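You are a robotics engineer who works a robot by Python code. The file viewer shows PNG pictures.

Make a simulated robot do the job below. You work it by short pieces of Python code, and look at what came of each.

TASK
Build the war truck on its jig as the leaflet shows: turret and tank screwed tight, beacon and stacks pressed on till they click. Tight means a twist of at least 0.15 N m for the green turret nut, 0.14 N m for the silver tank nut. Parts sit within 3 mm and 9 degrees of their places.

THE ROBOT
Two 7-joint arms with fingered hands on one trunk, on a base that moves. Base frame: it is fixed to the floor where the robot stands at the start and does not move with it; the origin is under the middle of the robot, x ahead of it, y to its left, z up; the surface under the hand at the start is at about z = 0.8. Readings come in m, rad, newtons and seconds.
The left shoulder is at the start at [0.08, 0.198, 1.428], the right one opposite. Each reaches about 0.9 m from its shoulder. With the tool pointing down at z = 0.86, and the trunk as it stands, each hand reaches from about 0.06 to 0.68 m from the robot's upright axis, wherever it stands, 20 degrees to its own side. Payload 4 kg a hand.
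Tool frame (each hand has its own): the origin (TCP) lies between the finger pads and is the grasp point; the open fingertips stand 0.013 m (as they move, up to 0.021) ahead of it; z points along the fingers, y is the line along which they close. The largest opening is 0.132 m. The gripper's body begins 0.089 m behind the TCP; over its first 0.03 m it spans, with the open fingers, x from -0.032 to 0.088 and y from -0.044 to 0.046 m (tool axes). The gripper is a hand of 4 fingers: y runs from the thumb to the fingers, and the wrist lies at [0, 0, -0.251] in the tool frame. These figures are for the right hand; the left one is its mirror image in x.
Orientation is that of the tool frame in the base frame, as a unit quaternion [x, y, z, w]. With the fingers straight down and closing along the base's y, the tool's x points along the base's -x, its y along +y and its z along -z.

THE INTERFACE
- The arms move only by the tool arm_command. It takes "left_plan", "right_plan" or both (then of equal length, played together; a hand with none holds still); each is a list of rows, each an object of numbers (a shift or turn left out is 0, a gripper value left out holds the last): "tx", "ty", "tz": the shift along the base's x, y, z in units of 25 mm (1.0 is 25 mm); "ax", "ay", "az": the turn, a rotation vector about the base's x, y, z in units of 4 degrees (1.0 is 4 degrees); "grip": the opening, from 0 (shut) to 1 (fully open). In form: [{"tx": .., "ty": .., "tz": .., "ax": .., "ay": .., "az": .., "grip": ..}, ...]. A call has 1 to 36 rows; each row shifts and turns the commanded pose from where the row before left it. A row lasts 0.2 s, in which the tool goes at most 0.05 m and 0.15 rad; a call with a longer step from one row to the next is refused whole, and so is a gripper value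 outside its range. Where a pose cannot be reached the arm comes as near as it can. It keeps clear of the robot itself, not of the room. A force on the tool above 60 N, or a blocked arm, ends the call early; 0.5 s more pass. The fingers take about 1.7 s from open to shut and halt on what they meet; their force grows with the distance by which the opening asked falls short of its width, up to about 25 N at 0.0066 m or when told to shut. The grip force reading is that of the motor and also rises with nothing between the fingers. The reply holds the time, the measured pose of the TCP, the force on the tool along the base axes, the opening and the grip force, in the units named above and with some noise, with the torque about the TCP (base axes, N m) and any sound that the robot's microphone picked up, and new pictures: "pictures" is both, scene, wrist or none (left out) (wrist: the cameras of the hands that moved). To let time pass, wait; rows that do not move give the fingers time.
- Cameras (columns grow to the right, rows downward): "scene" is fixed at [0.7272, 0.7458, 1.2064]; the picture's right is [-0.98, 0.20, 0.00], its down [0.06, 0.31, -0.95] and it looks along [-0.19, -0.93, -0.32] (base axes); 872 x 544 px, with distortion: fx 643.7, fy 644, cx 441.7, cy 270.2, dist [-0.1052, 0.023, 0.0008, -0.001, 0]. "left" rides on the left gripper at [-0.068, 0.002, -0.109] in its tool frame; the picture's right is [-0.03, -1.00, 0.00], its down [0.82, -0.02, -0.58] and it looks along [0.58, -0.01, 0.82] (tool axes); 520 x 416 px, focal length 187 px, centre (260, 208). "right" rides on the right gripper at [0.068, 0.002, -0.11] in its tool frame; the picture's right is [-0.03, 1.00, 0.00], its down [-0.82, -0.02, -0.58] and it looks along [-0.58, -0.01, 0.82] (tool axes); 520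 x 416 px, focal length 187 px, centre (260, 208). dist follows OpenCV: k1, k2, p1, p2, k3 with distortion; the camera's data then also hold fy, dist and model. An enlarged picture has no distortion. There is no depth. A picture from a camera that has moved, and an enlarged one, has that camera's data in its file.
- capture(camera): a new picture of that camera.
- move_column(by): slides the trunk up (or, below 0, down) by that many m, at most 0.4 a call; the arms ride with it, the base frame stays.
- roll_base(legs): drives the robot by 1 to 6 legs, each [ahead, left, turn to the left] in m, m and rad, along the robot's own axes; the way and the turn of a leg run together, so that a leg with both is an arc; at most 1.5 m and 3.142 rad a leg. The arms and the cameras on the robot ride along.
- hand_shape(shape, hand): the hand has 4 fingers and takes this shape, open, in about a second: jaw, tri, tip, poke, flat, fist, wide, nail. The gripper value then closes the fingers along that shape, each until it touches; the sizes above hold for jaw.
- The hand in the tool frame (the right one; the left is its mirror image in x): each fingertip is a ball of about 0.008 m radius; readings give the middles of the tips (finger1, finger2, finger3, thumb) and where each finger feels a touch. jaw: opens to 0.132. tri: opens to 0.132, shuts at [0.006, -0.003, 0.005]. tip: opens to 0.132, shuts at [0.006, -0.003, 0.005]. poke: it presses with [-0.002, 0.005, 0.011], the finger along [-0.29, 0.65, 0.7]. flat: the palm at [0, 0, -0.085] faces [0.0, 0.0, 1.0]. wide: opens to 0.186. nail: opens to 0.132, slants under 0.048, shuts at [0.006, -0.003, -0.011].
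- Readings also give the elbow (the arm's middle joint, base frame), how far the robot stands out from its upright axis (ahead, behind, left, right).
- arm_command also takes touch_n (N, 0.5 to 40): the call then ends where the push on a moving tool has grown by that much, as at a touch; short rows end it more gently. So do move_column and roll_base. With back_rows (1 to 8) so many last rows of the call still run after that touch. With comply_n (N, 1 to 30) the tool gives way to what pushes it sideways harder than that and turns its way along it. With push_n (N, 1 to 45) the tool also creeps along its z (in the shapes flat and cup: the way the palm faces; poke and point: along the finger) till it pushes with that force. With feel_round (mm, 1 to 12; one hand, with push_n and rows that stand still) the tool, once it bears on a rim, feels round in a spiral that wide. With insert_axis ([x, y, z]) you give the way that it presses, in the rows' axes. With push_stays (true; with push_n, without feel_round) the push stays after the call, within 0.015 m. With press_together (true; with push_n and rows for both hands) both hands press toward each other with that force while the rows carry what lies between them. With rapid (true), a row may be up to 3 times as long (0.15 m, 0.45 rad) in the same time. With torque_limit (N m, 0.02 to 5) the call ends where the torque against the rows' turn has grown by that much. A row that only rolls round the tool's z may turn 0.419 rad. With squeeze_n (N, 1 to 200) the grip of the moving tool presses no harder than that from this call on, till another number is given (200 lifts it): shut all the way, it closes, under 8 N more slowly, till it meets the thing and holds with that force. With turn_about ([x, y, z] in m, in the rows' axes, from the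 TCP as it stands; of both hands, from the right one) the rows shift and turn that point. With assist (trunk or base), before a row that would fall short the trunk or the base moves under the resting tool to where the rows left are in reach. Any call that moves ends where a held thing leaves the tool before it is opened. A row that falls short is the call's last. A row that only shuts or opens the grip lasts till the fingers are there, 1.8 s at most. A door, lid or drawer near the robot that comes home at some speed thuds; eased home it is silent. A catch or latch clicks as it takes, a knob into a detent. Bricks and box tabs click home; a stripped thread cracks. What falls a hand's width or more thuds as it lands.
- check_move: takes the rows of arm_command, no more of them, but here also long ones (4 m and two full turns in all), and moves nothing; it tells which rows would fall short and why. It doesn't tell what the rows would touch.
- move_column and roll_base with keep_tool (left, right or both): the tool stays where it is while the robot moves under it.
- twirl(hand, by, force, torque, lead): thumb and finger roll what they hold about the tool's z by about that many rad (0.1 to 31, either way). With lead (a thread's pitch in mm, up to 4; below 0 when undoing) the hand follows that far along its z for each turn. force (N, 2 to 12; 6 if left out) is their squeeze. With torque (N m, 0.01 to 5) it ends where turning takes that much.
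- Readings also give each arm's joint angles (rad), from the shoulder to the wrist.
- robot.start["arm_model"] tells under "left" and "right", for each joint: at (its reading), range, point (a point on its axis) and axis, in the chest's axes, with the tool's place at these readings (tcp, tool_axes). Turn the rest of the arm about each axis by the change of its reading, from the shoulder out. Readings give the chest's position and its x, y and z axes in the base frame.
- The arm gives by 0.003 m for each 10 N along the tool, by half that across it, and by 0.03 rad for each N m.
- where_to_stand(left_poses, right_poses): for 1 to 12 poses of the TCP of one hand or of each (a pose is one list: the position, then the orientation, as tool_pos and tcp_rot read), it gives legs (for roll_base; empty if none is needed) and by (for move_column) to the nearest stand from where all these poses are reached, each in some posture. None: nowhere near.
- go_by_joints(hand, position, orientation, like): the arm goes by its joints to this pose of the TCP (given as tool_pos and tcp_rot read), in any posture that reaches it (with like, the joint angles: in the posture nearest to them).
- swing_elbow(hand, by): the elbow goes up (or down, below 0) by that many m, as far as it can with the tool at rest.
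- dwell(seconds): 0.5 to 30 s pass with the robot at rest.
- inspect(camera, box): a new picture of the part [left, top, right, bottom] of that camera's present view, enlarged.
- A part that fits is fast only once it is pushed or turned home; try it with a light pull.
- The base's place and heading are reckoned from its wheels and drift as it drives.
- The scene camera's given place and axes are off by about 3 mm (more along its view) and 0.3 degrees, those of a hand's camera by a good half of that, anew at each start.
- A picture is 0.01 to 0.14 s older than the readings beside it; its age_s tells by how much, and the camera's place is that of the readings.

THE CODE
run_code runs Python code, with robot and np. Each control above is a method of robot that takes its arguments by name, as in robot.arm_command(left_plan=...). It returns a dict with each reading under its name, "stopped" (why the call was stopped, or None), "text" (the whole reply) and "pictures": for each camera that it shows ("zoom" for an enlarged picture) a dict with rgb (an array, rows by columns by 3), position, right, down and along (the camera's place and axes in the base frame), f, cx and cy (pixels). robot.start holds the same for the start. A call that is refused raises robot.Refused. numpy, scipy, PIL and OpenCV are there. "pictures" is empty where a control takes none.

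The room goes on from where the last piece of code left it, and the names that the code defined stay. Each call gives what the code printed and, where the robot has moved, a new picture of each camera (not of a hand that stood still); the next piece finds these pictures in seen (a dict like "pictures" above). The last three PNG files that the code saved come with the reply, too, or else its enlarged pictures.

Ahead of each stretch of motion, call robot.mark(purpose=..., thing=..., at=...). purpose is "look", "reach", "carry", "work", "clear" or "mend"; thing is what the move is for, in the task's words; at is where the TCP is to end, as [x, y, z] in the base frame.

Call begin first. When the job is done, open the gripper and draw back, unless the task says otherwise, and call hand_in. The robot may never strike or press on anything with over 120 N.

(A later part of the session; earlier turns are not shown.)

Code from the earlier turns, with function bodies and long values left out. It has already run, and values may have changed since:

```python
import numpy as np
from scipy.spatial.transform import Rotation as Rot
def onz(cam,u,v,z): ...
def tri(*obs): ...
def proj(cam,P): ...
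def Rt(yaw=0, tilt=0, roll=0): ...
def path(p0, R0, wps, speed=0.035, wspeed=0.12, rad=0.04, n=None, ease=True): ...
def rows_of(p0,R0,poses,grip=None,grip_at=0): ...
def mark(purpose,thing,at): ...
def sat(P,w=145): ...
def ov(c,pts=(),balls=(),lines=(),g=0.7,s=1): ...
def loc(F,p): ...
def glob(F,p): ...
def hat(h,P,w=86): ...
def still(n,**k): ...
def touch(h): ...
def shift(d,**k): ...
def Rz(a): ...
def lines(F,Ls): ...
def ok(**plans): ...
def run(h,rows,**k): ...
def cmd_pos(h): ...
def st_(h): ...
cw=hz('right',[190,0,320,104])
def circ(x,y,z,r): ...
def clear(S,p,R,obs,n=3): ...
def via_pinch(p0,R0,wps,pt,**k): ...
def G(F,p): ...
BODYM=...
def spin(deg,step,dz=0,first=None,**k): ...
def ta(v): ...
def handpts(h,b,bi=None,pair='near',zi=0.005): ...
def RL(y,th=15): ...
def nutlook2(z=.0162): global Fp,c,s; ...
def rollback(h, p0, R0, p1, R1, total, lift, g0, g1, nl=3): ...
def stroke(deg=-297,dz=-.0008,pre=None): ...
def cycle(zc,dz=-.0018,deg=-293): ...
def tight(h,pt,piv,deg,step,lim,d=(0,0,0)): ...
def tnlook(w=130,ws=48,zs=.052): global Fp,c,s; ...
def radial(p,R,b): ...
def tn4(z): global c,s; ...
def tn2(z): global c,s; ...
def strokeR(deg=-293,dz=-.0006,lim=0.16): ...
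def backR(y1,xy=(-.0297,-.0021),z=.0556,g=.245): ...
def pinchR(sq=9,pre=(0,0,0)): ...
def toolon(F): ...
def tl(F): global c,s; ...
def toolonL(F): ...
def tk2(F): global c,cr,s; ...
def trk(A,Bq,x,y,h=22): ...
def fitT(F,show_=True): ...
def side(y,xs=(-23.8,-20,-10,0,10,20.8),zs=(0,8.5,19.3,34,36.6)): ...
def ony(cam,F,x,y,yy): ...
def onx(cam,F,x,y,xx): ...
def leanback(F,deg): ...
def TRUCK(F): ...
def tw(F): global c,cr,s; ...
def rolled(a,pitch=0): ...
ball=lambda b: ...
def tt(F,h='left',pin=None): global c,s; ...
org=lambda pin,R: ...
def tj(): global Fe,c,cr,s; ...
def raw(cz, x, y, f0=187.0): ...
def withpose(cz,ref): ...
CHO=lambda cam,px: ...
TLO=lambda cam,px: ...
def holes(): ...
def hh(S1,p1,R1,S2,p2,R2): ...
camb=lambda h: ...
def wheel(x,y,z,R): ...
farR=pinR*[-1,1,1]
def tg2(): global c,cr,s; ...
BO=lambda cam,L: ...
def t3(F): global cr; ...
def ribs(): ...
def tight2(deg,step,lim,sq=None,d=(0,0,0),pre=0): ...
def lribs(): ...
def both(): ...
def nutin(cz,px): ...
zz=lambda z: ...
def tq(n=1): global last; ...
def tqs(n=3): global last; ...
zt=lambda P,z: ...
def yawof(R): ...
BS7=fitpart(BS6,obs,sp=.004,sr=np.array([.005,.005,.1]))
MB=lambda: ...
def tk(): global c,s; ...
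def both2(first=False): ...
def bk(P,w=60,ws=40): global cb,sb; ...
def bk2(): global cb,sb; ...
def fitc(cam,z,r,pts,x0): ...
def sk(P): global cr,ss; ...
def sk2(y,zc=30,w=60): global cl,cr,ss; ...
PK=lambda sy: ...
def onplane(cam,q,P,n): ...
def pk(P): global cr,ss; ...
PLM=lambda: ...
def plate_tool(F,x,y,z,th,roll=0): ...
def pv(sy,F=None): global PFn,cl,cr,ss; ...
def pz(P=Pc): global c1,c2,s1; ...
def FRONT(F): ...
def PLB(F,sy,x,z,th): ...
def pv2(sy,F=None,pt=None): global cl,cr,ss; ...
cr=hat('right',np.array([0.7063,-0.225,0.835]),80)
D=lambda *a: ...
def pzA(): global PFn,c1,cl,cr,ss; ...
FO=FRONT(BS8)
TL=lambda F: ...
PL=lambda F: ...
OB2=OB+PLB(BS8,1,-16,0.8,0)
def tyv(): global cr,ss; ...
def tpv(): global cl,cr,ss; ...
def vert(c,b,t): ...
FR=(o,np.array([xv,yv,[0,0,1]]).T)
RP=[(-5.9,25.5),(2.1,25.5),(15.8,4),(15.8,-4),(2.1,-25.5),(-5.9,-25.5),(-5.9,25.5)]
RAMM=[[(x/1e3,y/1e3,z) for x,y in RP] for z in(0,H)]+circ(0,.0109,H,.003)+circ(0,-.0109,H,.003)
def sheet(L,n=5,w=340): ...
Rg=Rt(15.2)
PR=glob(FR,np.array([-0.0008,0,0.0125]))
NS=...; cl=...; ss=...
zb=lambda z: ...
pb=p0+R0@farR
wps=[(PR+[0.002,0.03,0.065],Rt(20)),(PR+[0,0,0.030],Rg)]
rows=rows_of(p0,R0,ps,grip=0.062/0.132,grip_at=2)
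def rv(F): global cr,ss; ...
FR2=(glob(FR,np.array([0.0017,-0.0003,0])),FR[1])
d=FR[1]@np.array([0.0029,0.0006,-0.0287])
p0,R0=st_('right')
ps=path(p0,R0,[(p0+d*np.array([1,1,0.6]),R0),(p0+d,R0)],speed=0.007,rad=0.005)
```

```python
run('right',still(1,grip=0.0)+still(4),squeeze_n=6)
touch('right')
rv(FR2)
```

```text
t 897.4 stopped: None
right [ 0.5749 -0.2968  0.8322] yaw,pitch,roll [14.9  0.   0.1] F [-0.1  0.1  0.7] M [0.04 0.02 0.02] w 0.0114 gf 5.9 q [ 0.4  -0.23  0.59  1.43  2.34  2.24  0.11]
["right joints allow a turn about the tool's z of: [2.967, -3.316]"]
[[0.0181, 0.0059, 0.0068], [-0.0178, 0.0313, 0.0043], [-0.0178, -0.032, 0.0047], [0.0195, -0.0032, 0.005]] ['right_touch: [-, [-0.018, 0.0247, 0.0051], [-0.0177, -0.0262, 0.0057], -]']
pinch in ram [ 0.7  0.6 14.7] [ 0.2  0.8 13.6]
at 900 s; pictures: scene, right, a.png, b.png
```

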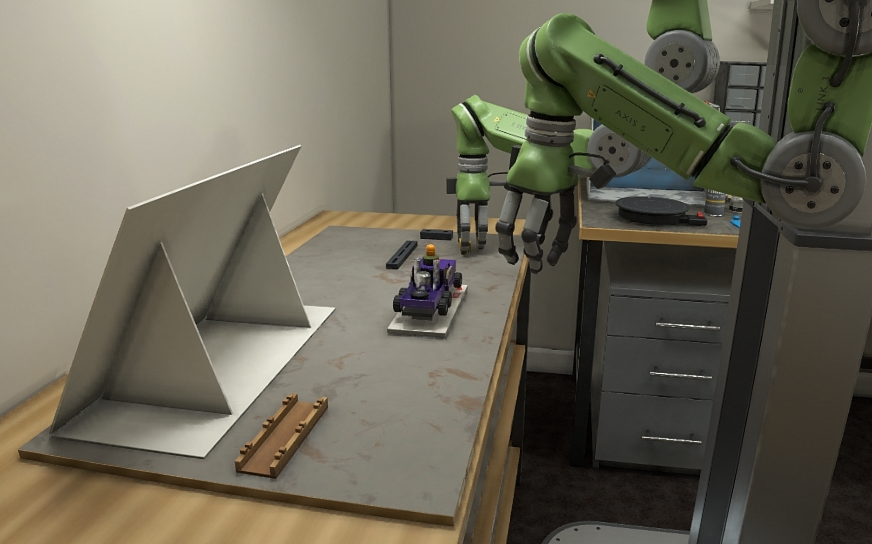

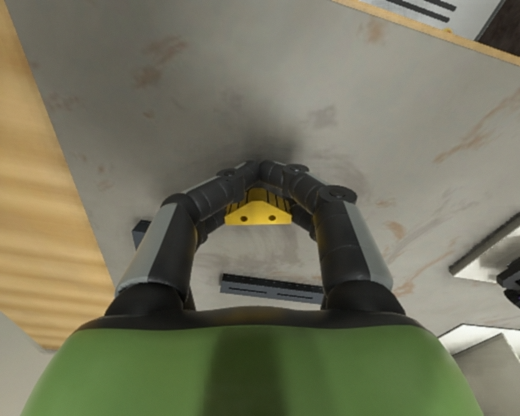

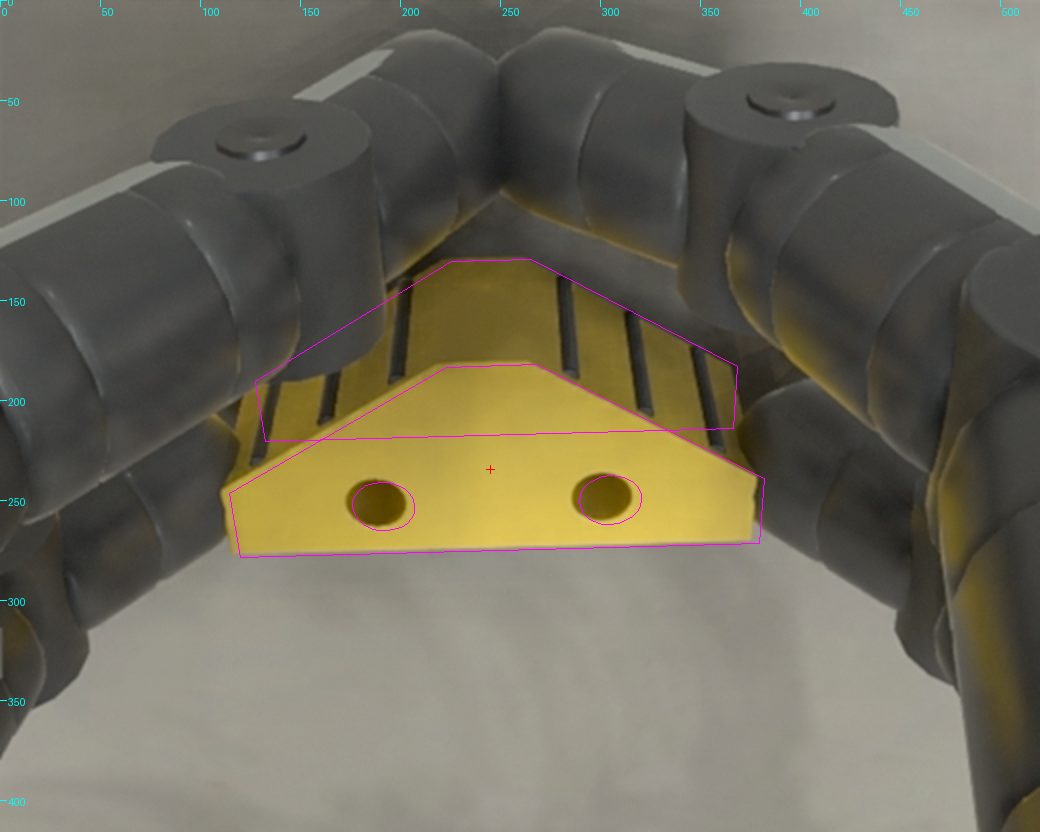

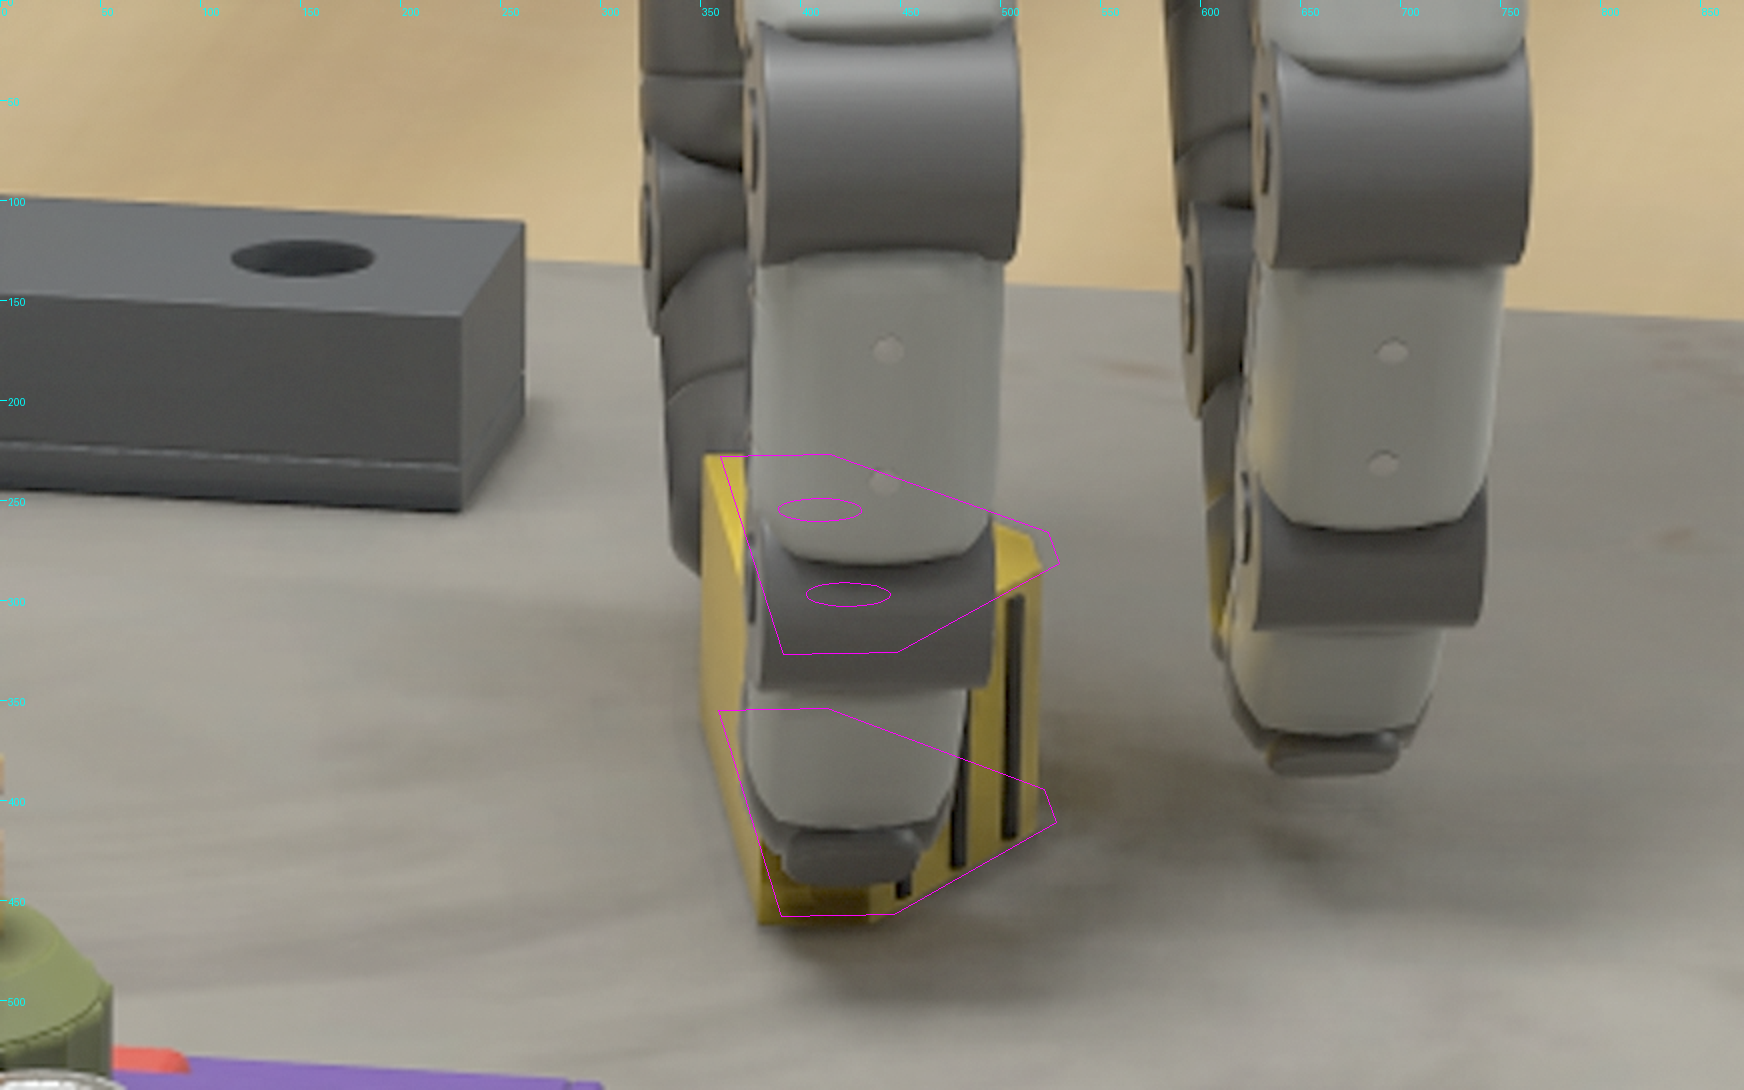

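```python
from scipy.optimize import least_squares
def fitF(F0,obs,sp=0.003,sr=3):
    # obs: (cam,(px,py) at s=2,local mm)
    def Fx(x): return (F0[0]+x[:3]/1e3,F0[1]@Rot.from_rotvec(np.radians(x[3:])).as_matrix())
    def res(x):
        F=Fx(x);r=[(proj(c,G(F,P))*2-np.array(q))/1.5 for c,q,P in obs]
        return np.concatenate(r+[x[:3]/1e3/np.array(sp),x[3:]/np.array(sr)])
    s=least_squares(res,np.zeros(6));return Fx(s.x),s.x.round(2),np.abs(res(s.x)[:-6]*1.5).max().round(1)
obs=[(cr,(376,503),(0,10.85,19.3)),(cr,(602,497),(0,-10.85,19.3)),(cr,(232,553),(-5.8,25.5,19.3)),(cr,(752,540),(-5.8,-25.5,19.3)),(cr,(441,362),(15.7,4,19.3)),(cr,(529,360),(15.7,-4,19.3)),(cr,(220,489),(2,25.5,19.3)),(cr,(757,474),(2,-25.5,19.3))]
FR3,x,e=fitF(FR2,obs,[.003,.003,.0005],[.5,.5,3]);print(x,e)
RFt=(cr['tR'].T@(FR3[0]-cr['tp']),cr['tR'].T@FR3[1]);print(RFt)
def ram_tool(x,y,z,yaw=0.55,F=BS7):
    Rr=F[1]@Rz(yaw);R=Rr@RFt[1].T;return G(F,[x,y,z])-R@RFt[0],R
ph,Rh=ram_tool(87.5,2.0,9.5)
p0,R0=st_('right');pb=p0+R0@farR
wps=[(pb+[0,0,0.016],R0),(pb+[0,0.04,0.055],Rt(30)),(ph+Rh@farR+D(30,0,12),Rh),(ph+Rh@farR,Rh)]
ps=[(p0+np.array([0,0,z]),R0) for z in(0.002,0.006)]
ps+=via_pinch(ps[-1][0],R0,wps,farR,speed=0.018,wspeed=0.12,rad=[0.008,0.03,0.02])
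S=handpts('right',.032,.006,'far')+[(RFt[0]+RFt[1]@np.array([x,y,z])/1e3,.0001) for x,y in RP for z in(0,19.3)]
for i,(p,R) in enumerate(ps): print(i,(loc(BS7,p+R@RFt[0])*1000).round(1),clear(S,p,R,FO,1))
rows=rows_of(p0,R0,ps);print(ok(right_plan=rows))
```

```text
[-0.27 -0.91  0.04  0.32  0.3  -0.45] 1.7
(array([-0.0182, -0.0003,  0.0196]), array([[ 1.    ,  0.0033,  0.0052],
       [ 0.0032, -1.    ,  0.007 ],
       [ 0.0052, -0.007 , -1.    ]]))
0 [329.7   6.5 -41.6] [(np.float64(184.3), 'sides', [-18.0, 61.0, -34.0])]
1 [329.7   6.5 -37.6] [(np.float64(184.3), 'sides', [-18.0, 61.0, -34.0])]
2 [329.7   6.5 -32.3] [(np.float64(184.3), 'sides', [-18.0, 61.0, -34.0])]
3 [323.6   6.5 -21.6] [(np.float64(179.3), 'sides', [-18.0, 61.0, -34.0])]
4 [310.9   6.4  -9.1] [(np.float64(169.7), 'sides', [-18.0, 61.0, -34.0])]
5 [297.1   6.3   2.1] [(np.float64(160.6), 'sides', [-18.0, 61.0, -34.0])]
6 [281.1   6.1   9.6] [(np.float64(150.0), 'sides', [-18.0, 61.0, -34.0])]
7 [263.7   5.7  13. ] [(np.float64(138.0), 'sides', [-18.0, 61.0, -34.0])]
8 [245.9   5.2  14.1] [(np.float64(126.1), 'sides', [-18.0, 57.0, -25.0])]
9 [228.1   4.8  15.1] [(np.float64(114.2), 'sides', [-18.0, 53.0, -15.0])]
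10 [210.4   4.4  16.1] [(np.float64(102.1), 'sides', [-18.0, 49.0, -6.0])]
11 [192.6   3.9  17.2] [(np.float64(90.2), 'sides', [-18.0, 49.0, -6.0])]
12 [174.9   3.5  18.2] [(np.float64(78.7), 'sides', [-18.0, 49.0, -6.0])]
13 [157.1   3.   19.2] [(np.float64(66.6), 'sides', [-18.0, 38.0, 1.0])]
14 [139.4   2.6  20.2] [(np.float64(53.2), 'sides', [-18.0, 32.0, 5.0])]
15 [121.6   2.2  20.3] [(np.float64(37.7), 'sides', [-24.0, 25.0, 20.0])]
16 [104.3   2.   16.2] [(np.float64(21.7), 'sides', [-24.0, -26.0, 19.0])]
17 [92.5  2.  11.5] [(np.float64(9.7), 'sides', [-24.0, -26.0, 19.0])]
18 [87.5  2.   9.5] [(np.float64(4.8), 'sides', [-24.0, -26.0, 19.0])]
True
at 902 s; pictures: scene
```

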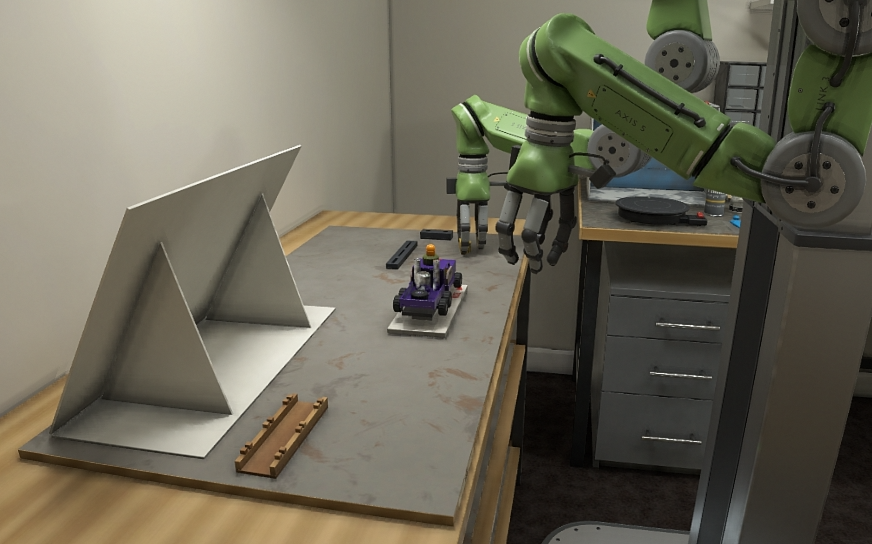

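```python
mark('carry','yellow ram',ram_tool(83.6,2,-8.3)[0])
run('right',rows+still(1))
touch('right')
def nv():
    global cr,ss,cl,RFn,cw
    cr=hat('right',G(BS7,[68,1,22]),110);ss=sat(G(BS7,[80,1,22]),60);cl=hat('left',G(BS7,[80,0,20]),70)
    RFn=(cr['tp']+cr['tR']@RFt[0],cr['tR']@RFt[1])
    L=lines(BS7,BODYM[:2])+lines(RFn,RAMM)
    ov(cr,s=2,g=.7,lines=L).save('a.png');ov(ss,s=2,g=.6,lines=L).save('b.png');ov(cl,s=2,g=.6,lines=L).save('c.png')
    print('ram',(loc(BS7,RFn[0])*1000).round(1),Rot.from_matrix(BS7[1].T@RFn[1]).as_euler('zyx',degrees=True).round(1))
nv()
```

```text
t 907.5 stopped: None
right [ 0.5878 -0.0689  0.8834] yaw,pitch,roll [90.6  0.5 -0.2] F [0.3 0.4 0.7] M [0.03 0.   0.02] w 0.0114 gf 6.2 q [-0.25 -0.35  0.87  1.36  2.21  2.42 -0.68]
["right joints allow a turn about the tool's z of: [4.014, -2.443]"]
[[0.0181, 0.0059, 0.0068], [-0.0178, 0.0313, 0.0043], [-0.0178, -0.032, 0.0047], [0.0195, -0.0032, 0.005]] ['right_touch: [-, [-0.0177, 0.0247, 0.0048], [-0.0177, -0.0272, 0.0047], -]']
ram [88.3  0.6  9.3] [0.4 0.3 0.1]
at 908 s; pictures: scene, right, a.png, b.png, c.png
```

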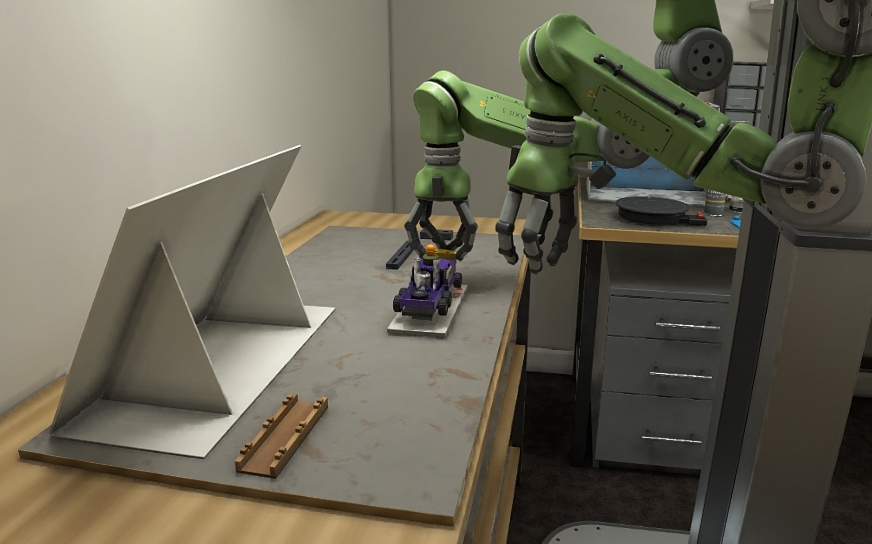

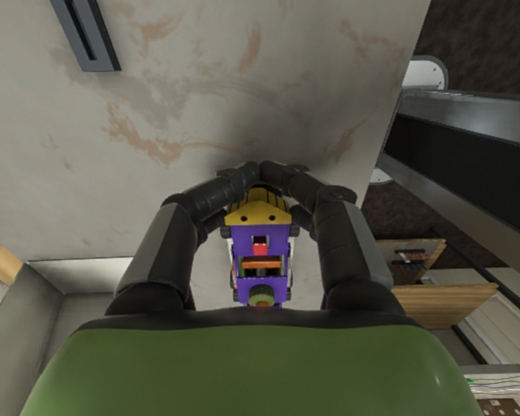

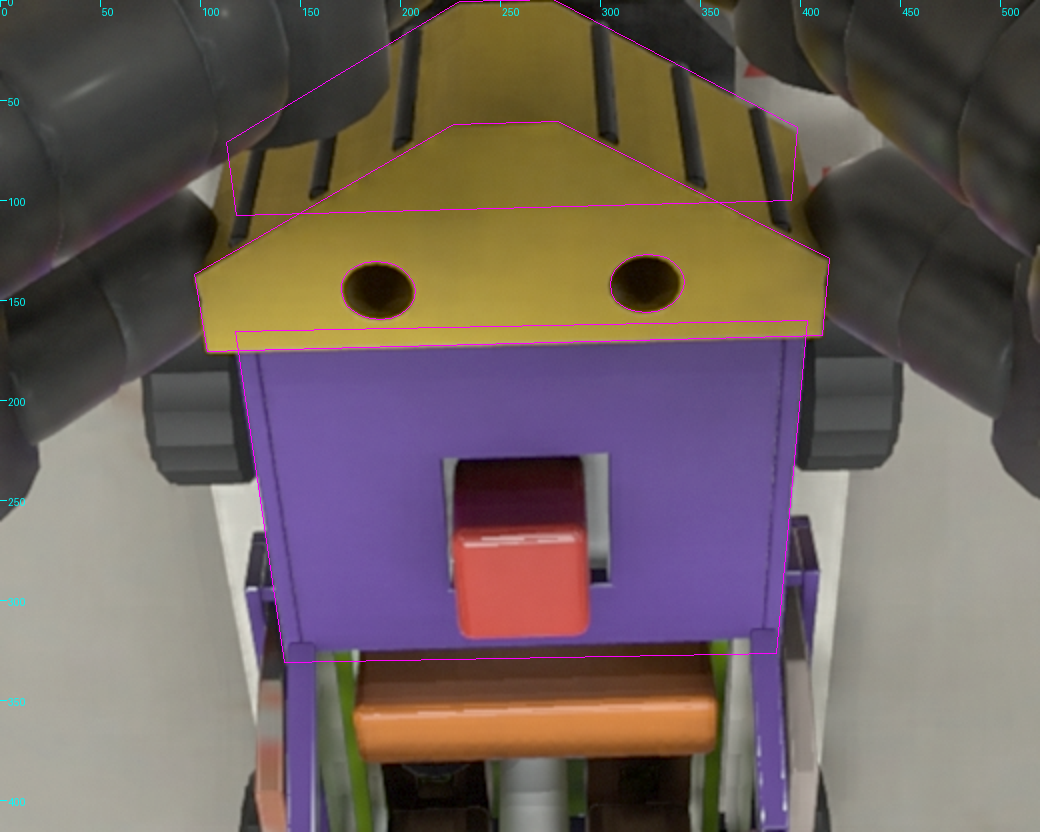

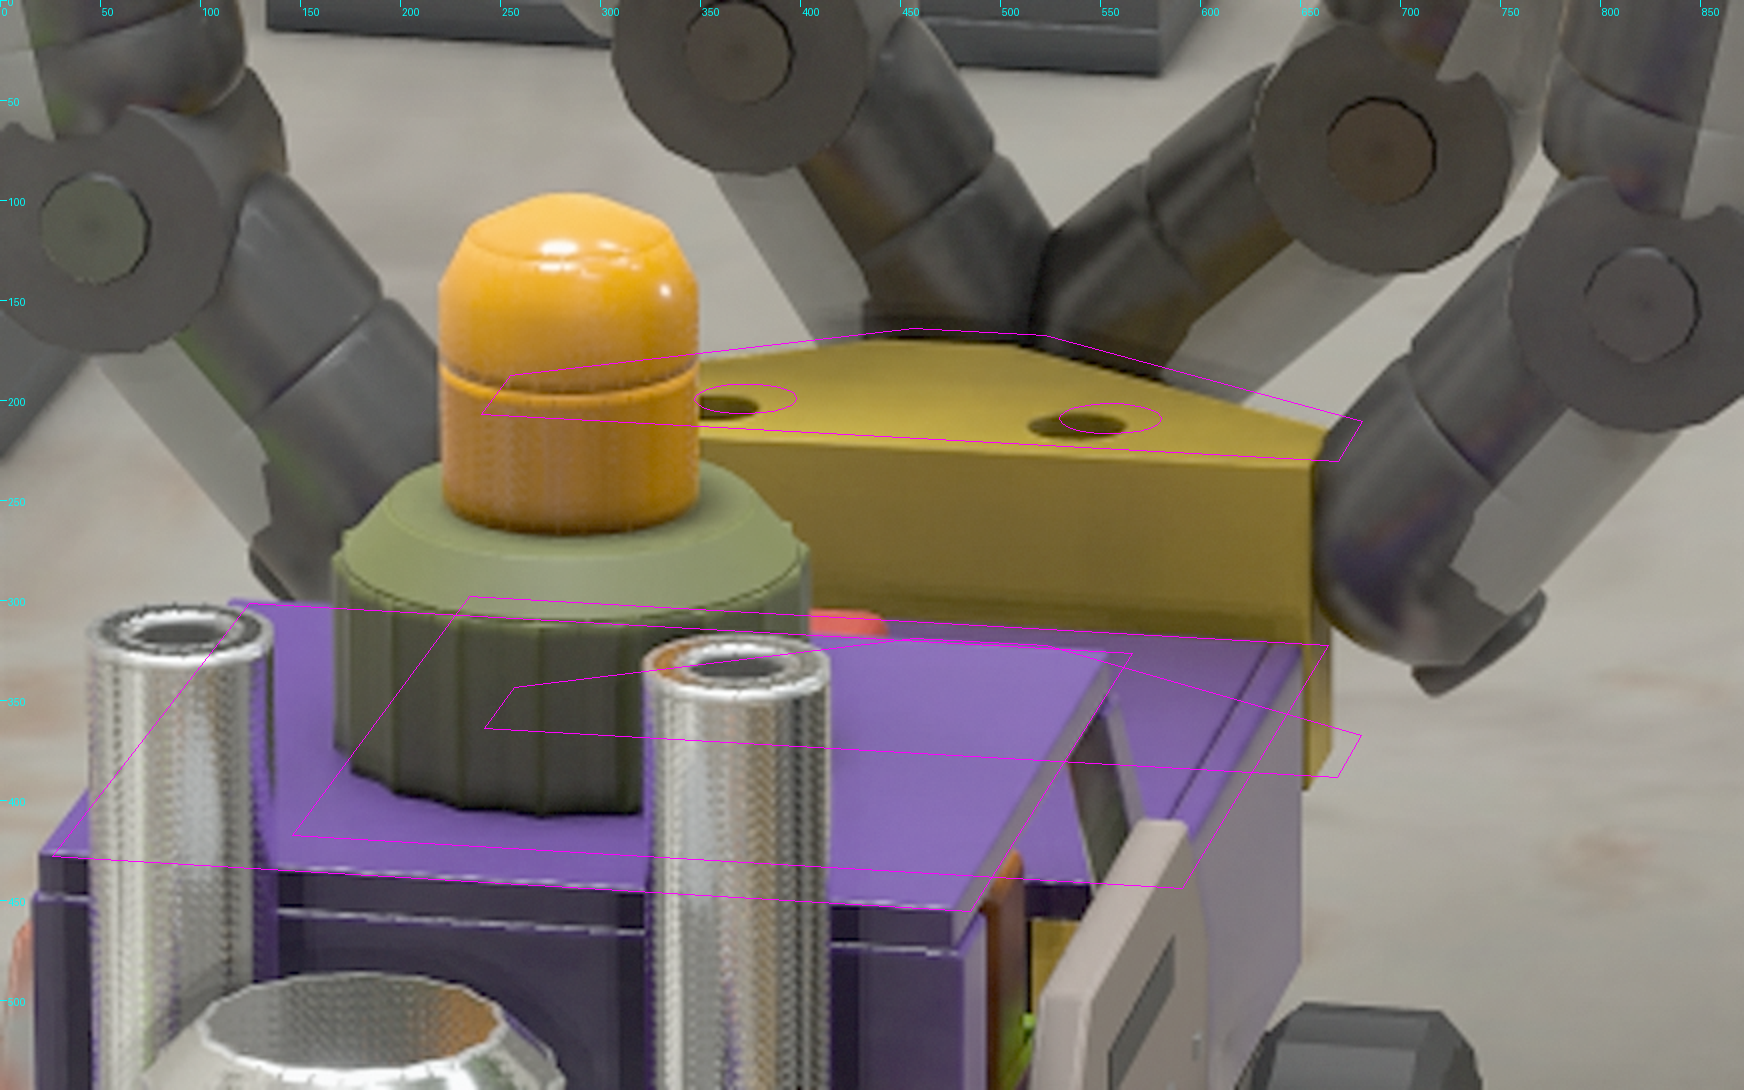

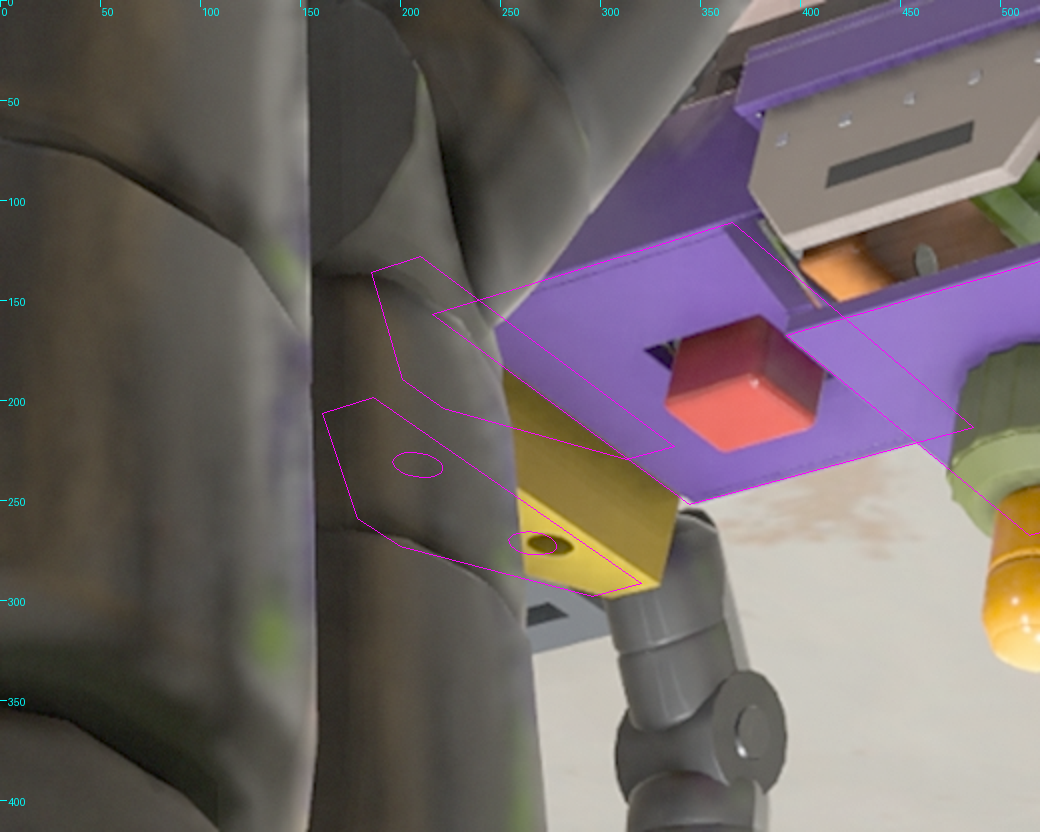

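```python
b3=lambda P:(loc(BS7,P)*1000).round(1)
print('NS hole corner',b3(onz(NS,668/2,789/2,zb(19.3))))
for nm,(x,y) in dict(hc=(609,452),hcl=(440,458),eL=(241,356),eR=(804,340),pL=(287,644),pR=(776,629),reL=(330,651),reR=(740,640)).items(): print(nm,b3(onz(cr,x/2,y/2,zb(19.3))))
print('ram holes right cam',b3(G(RFn,[0,10.85,19.3])),b3(G(RFn,[0,-10.85,19.3])))
h,e=tri((ss,712/2,407/2),(cl,551/2,545/2));print('hole +y',b3(h),e)
print('hole -y scene',b3(onz(ss,1077/2,426/2,h[2])))
print('hood corner scene',b3(onz(ss,1302/2,645/2,zb(19.3))),'left',b3(onz(cl,689/2,503/2,zb(19.3))),'front edge left',b3(onz(cl,505/2,370/2,zb(19.3))))
print('ram corner left',b3(onz(cl,660/2,585/2,h[2])))
print(b3(cmd_pos('right')+cr['tR']@RFt[0]))
```

```text
NS hole corner [59.1 -7.4 19.4]
hc [61.1 -7.9 19.3]
hcl [60.8  8.  19.4]
eL [73.8 25.3 19.5]
eR [ 74.2 -25.4  19.2]
pL [35.2 24.9 19.6]
pR [ 35.8 -25.2  19.4]
reL [34.  20.6 19.6]
reR [ 34.3 -21.6  19.4]
ram holes right cam [88.3 11.4 28.6] [ 88.4 -10.3  28.6]
hole +y [86.7 13.1 28.4] [0.0001, 0.0001]
hole -y scene [87.4 -8.6 28.3]
hood corner scene [ 76.7 -23.9  19.2] left [76.2 25.  19.4] front edge left [ 76.9 -11.6  19.3]
ram corner left [80.5 27.6 28.5]
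[87.2  1.7  9.7]
at 911 s; pictures: scene
```

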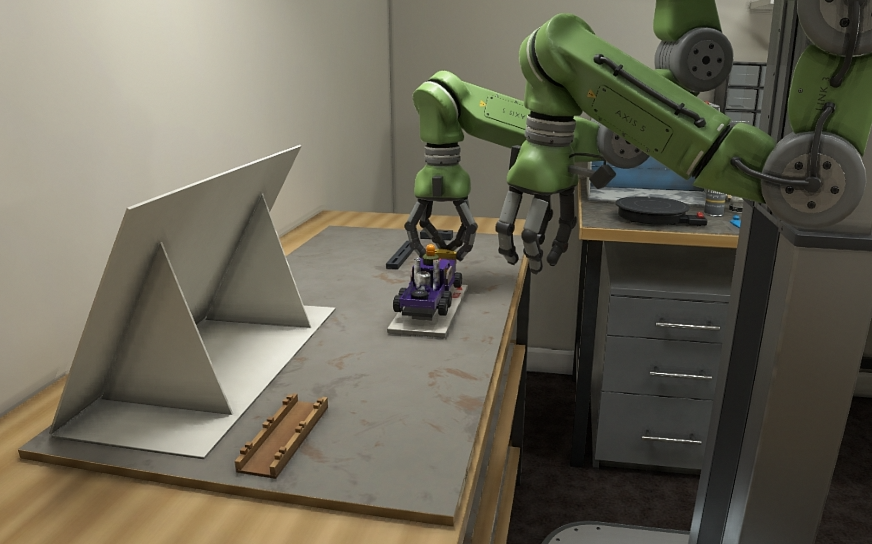

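```python
run('right',[shift(D(-1.0,0.5,-1.0)),shift(D(-1.1,0.4,-1.2)),shift(D(-0.7,0,-1.0))]+still(1),touch_n=1.5)
nv()
```

```text
t 913.7 stopped: None
right [ 0.5883 -0.067   0.8798] yaw,pitch,roll [90.6  0.6 -0.4] F [-0.9 -0.7 -0.1] M [ 0.03 -0.03  0.  ] w 0.0114 gf 6.4 q [-0.26 -0.34  0.85  1.36  2.22  2.41 -0.67]
["right joints allow a turn about the tool's z of: [3.84, -2.618]"]
ram [85.6  1.8  6.4] [0.3 0.2 0.1]
at 915 s; pictures: scene, right, a.png, b.png, c.png
```

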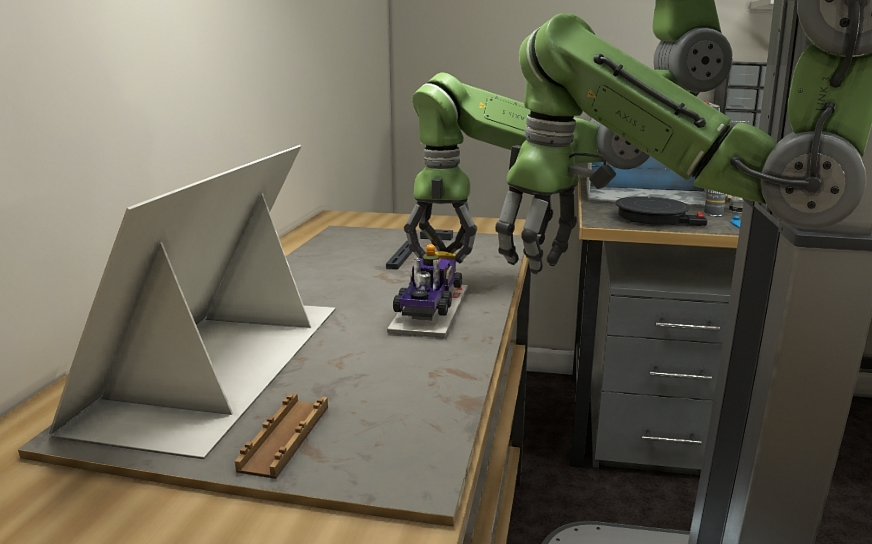

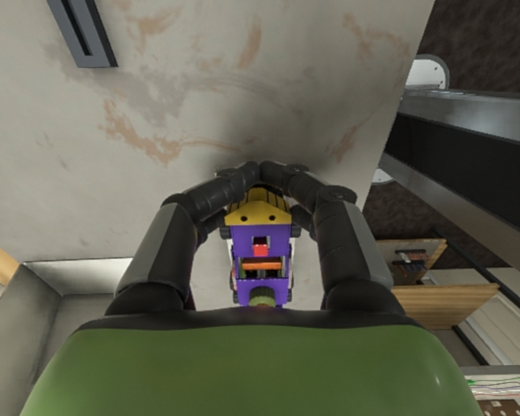

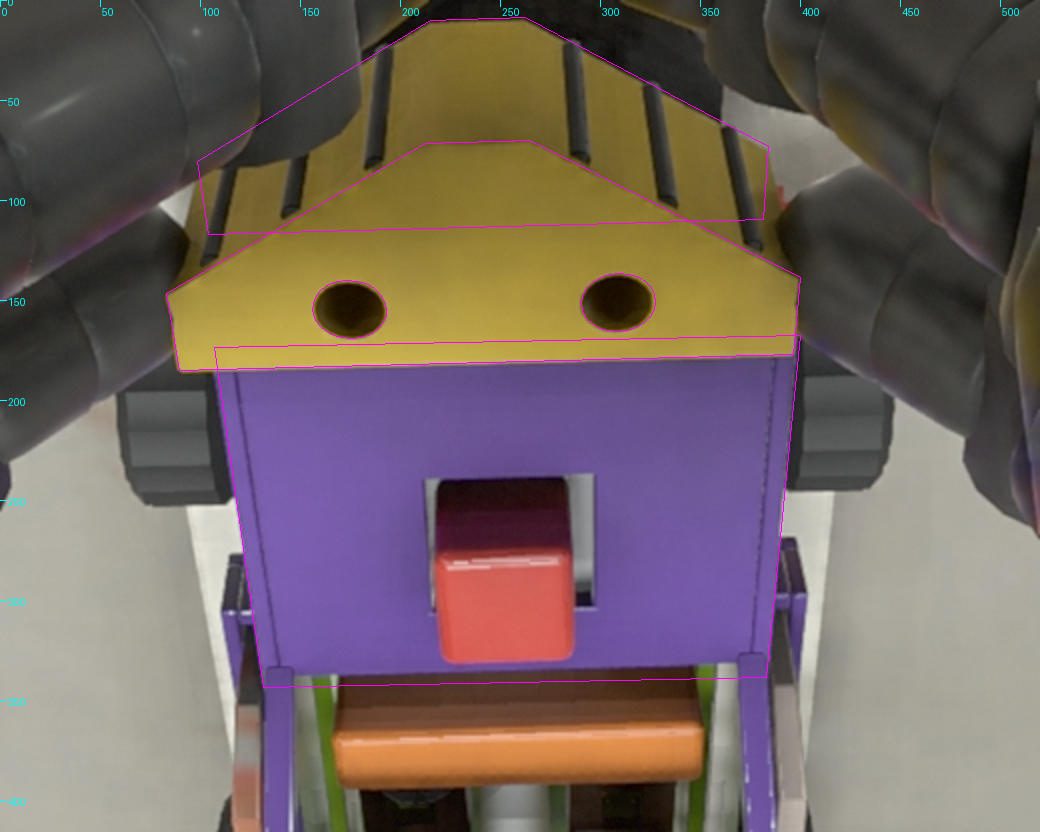

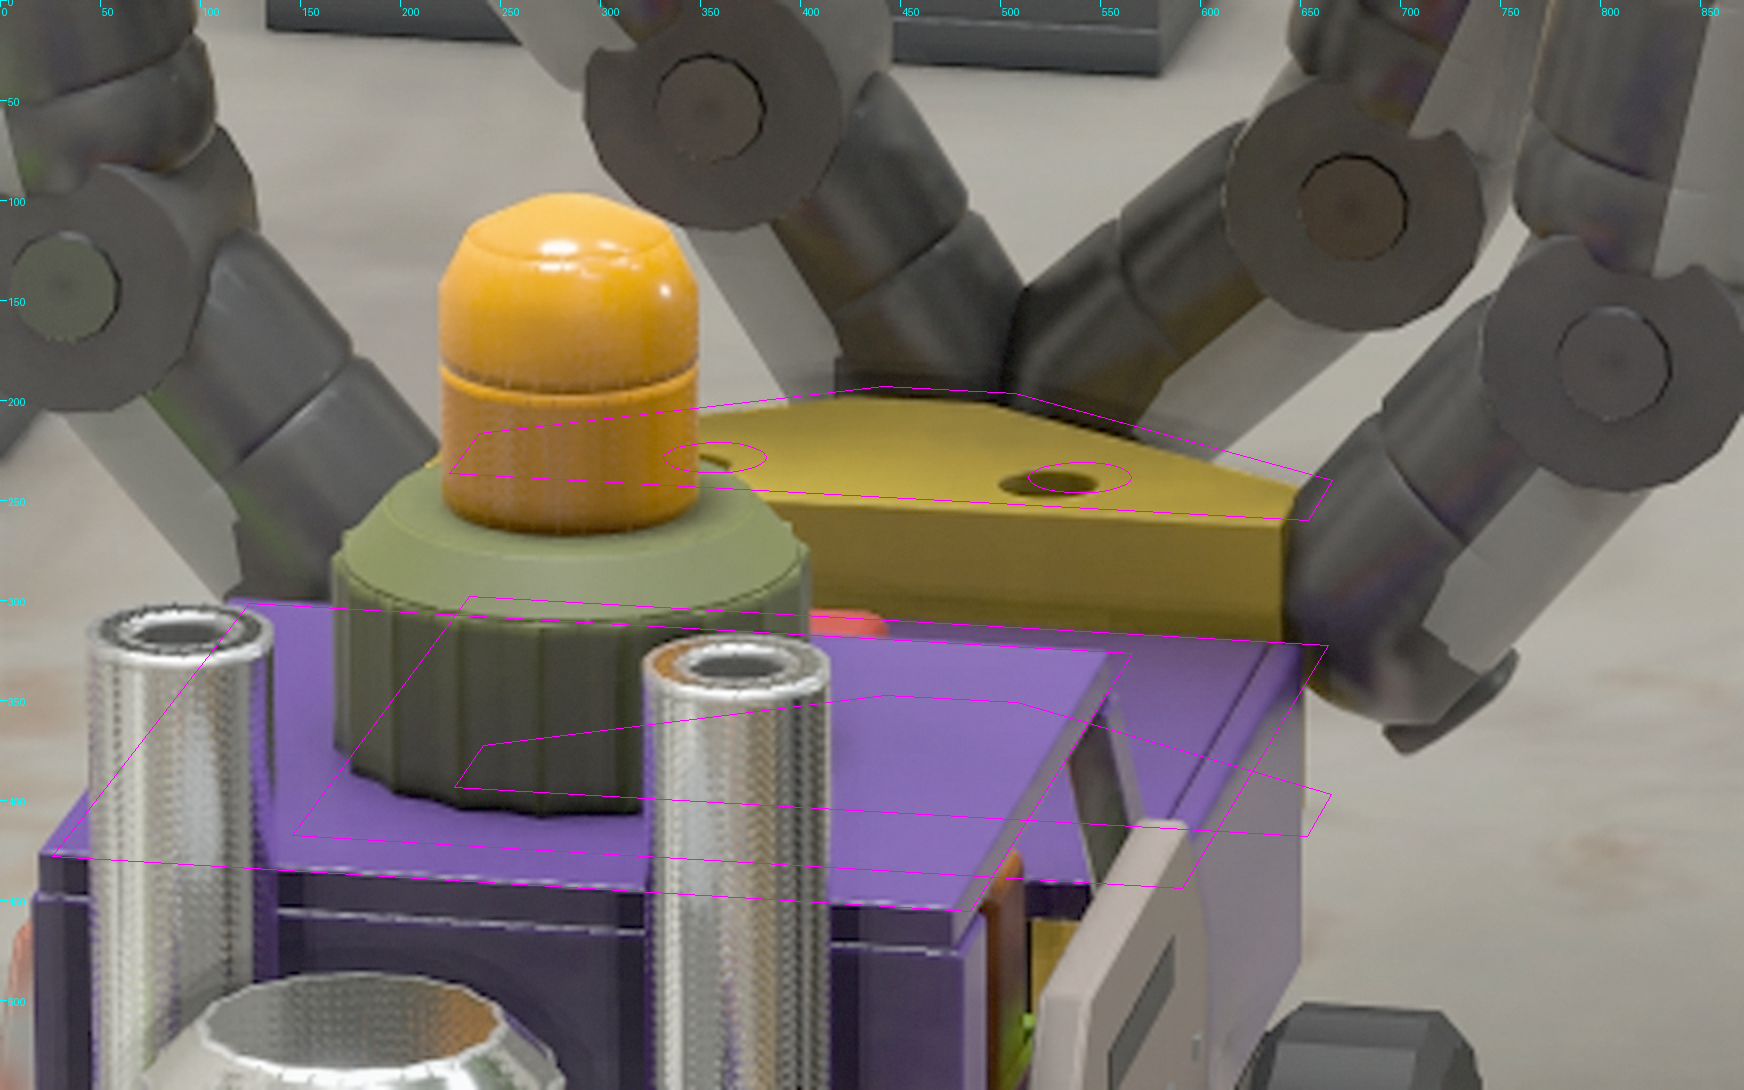

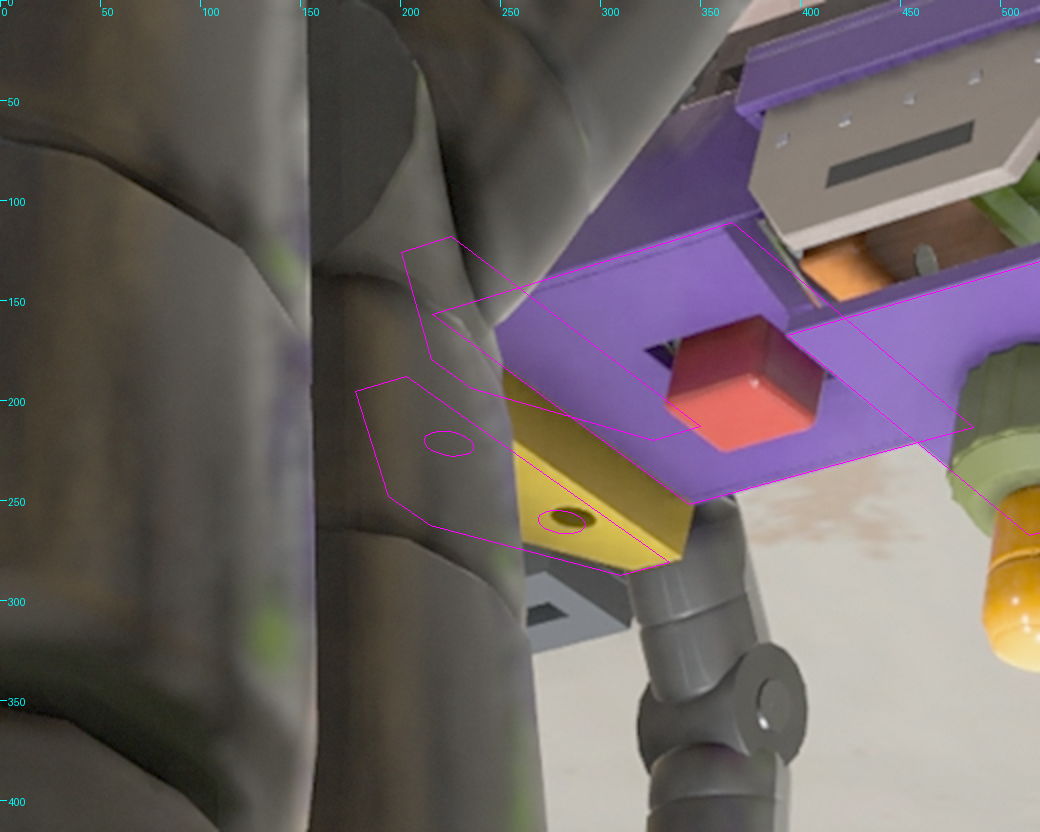

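```python
for nm,(x,y) in dict(hc=(594,473),hcl=(423,479),eL=(218,376),eR=(795,358)).items(): print(nm,b3(onz(cr,x/2,y/2,zb(19.3))))
print('ram holes right cam',b3(G(RFn,[0,10.85,19.3])),b3(G(RFn,[0,-10.85,19.3])))
h,e=tri((ss,684/2,465/2),(cl,573/2,518/2));print('hole +y',b3(h),e)
print('hole -y scene',b3(onz(ss,1048/2,484/2,h[2])))
print(b3(cmd_pos('right')+cr['tR']@RFt[0]))
```

```text
hc [60.8 -7.7 19.3]
hcl [60.6  8.1 19.4]
eL [73.5 25.5 19.5]
eR [ 74.  -25.2  19.2]
ram holes right cam [85.6 12.7 25.8] [85.7 -9.  25.7]
hole +y [85.4 14.4 24.9] [0.0004, 0.0004]
hole -y scene [87.2 -6.9 24.8]
[84.4  2.6  6.6]
at 917 s; pictures: scene
```

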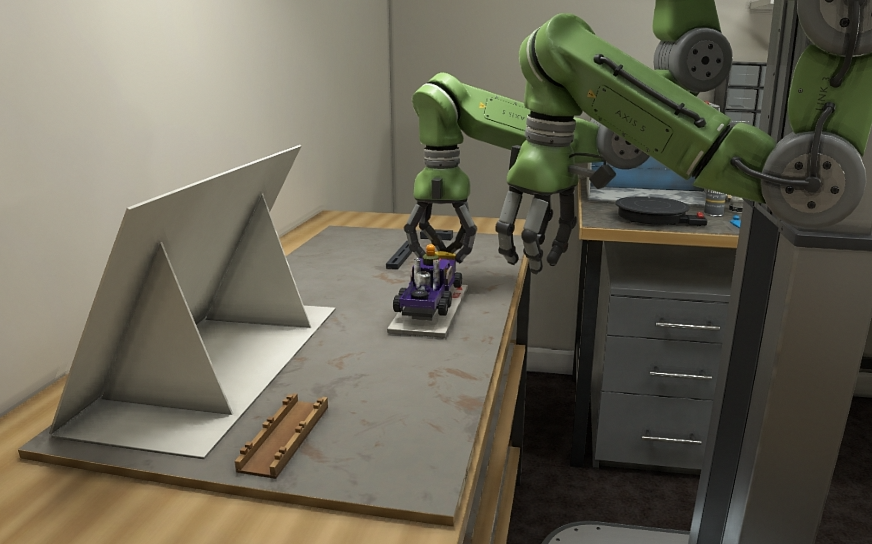

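```python
cl2=hat('left',G(BS7,[80,18,22]),32);ov(cl2,s=2,g=.6).save('a.png')
cr2=hat('right',G(BS7,[76,23,20]),34);ov(cr2,s=2,g=.55).save('b.png')
cr3=hat('right',G(BS7,[76,-23,20]),34);ov(cr3,s=2,g=.55).save('c.png')
```

```text
at 921 s; pictures: a.png, b.png, c.png
```

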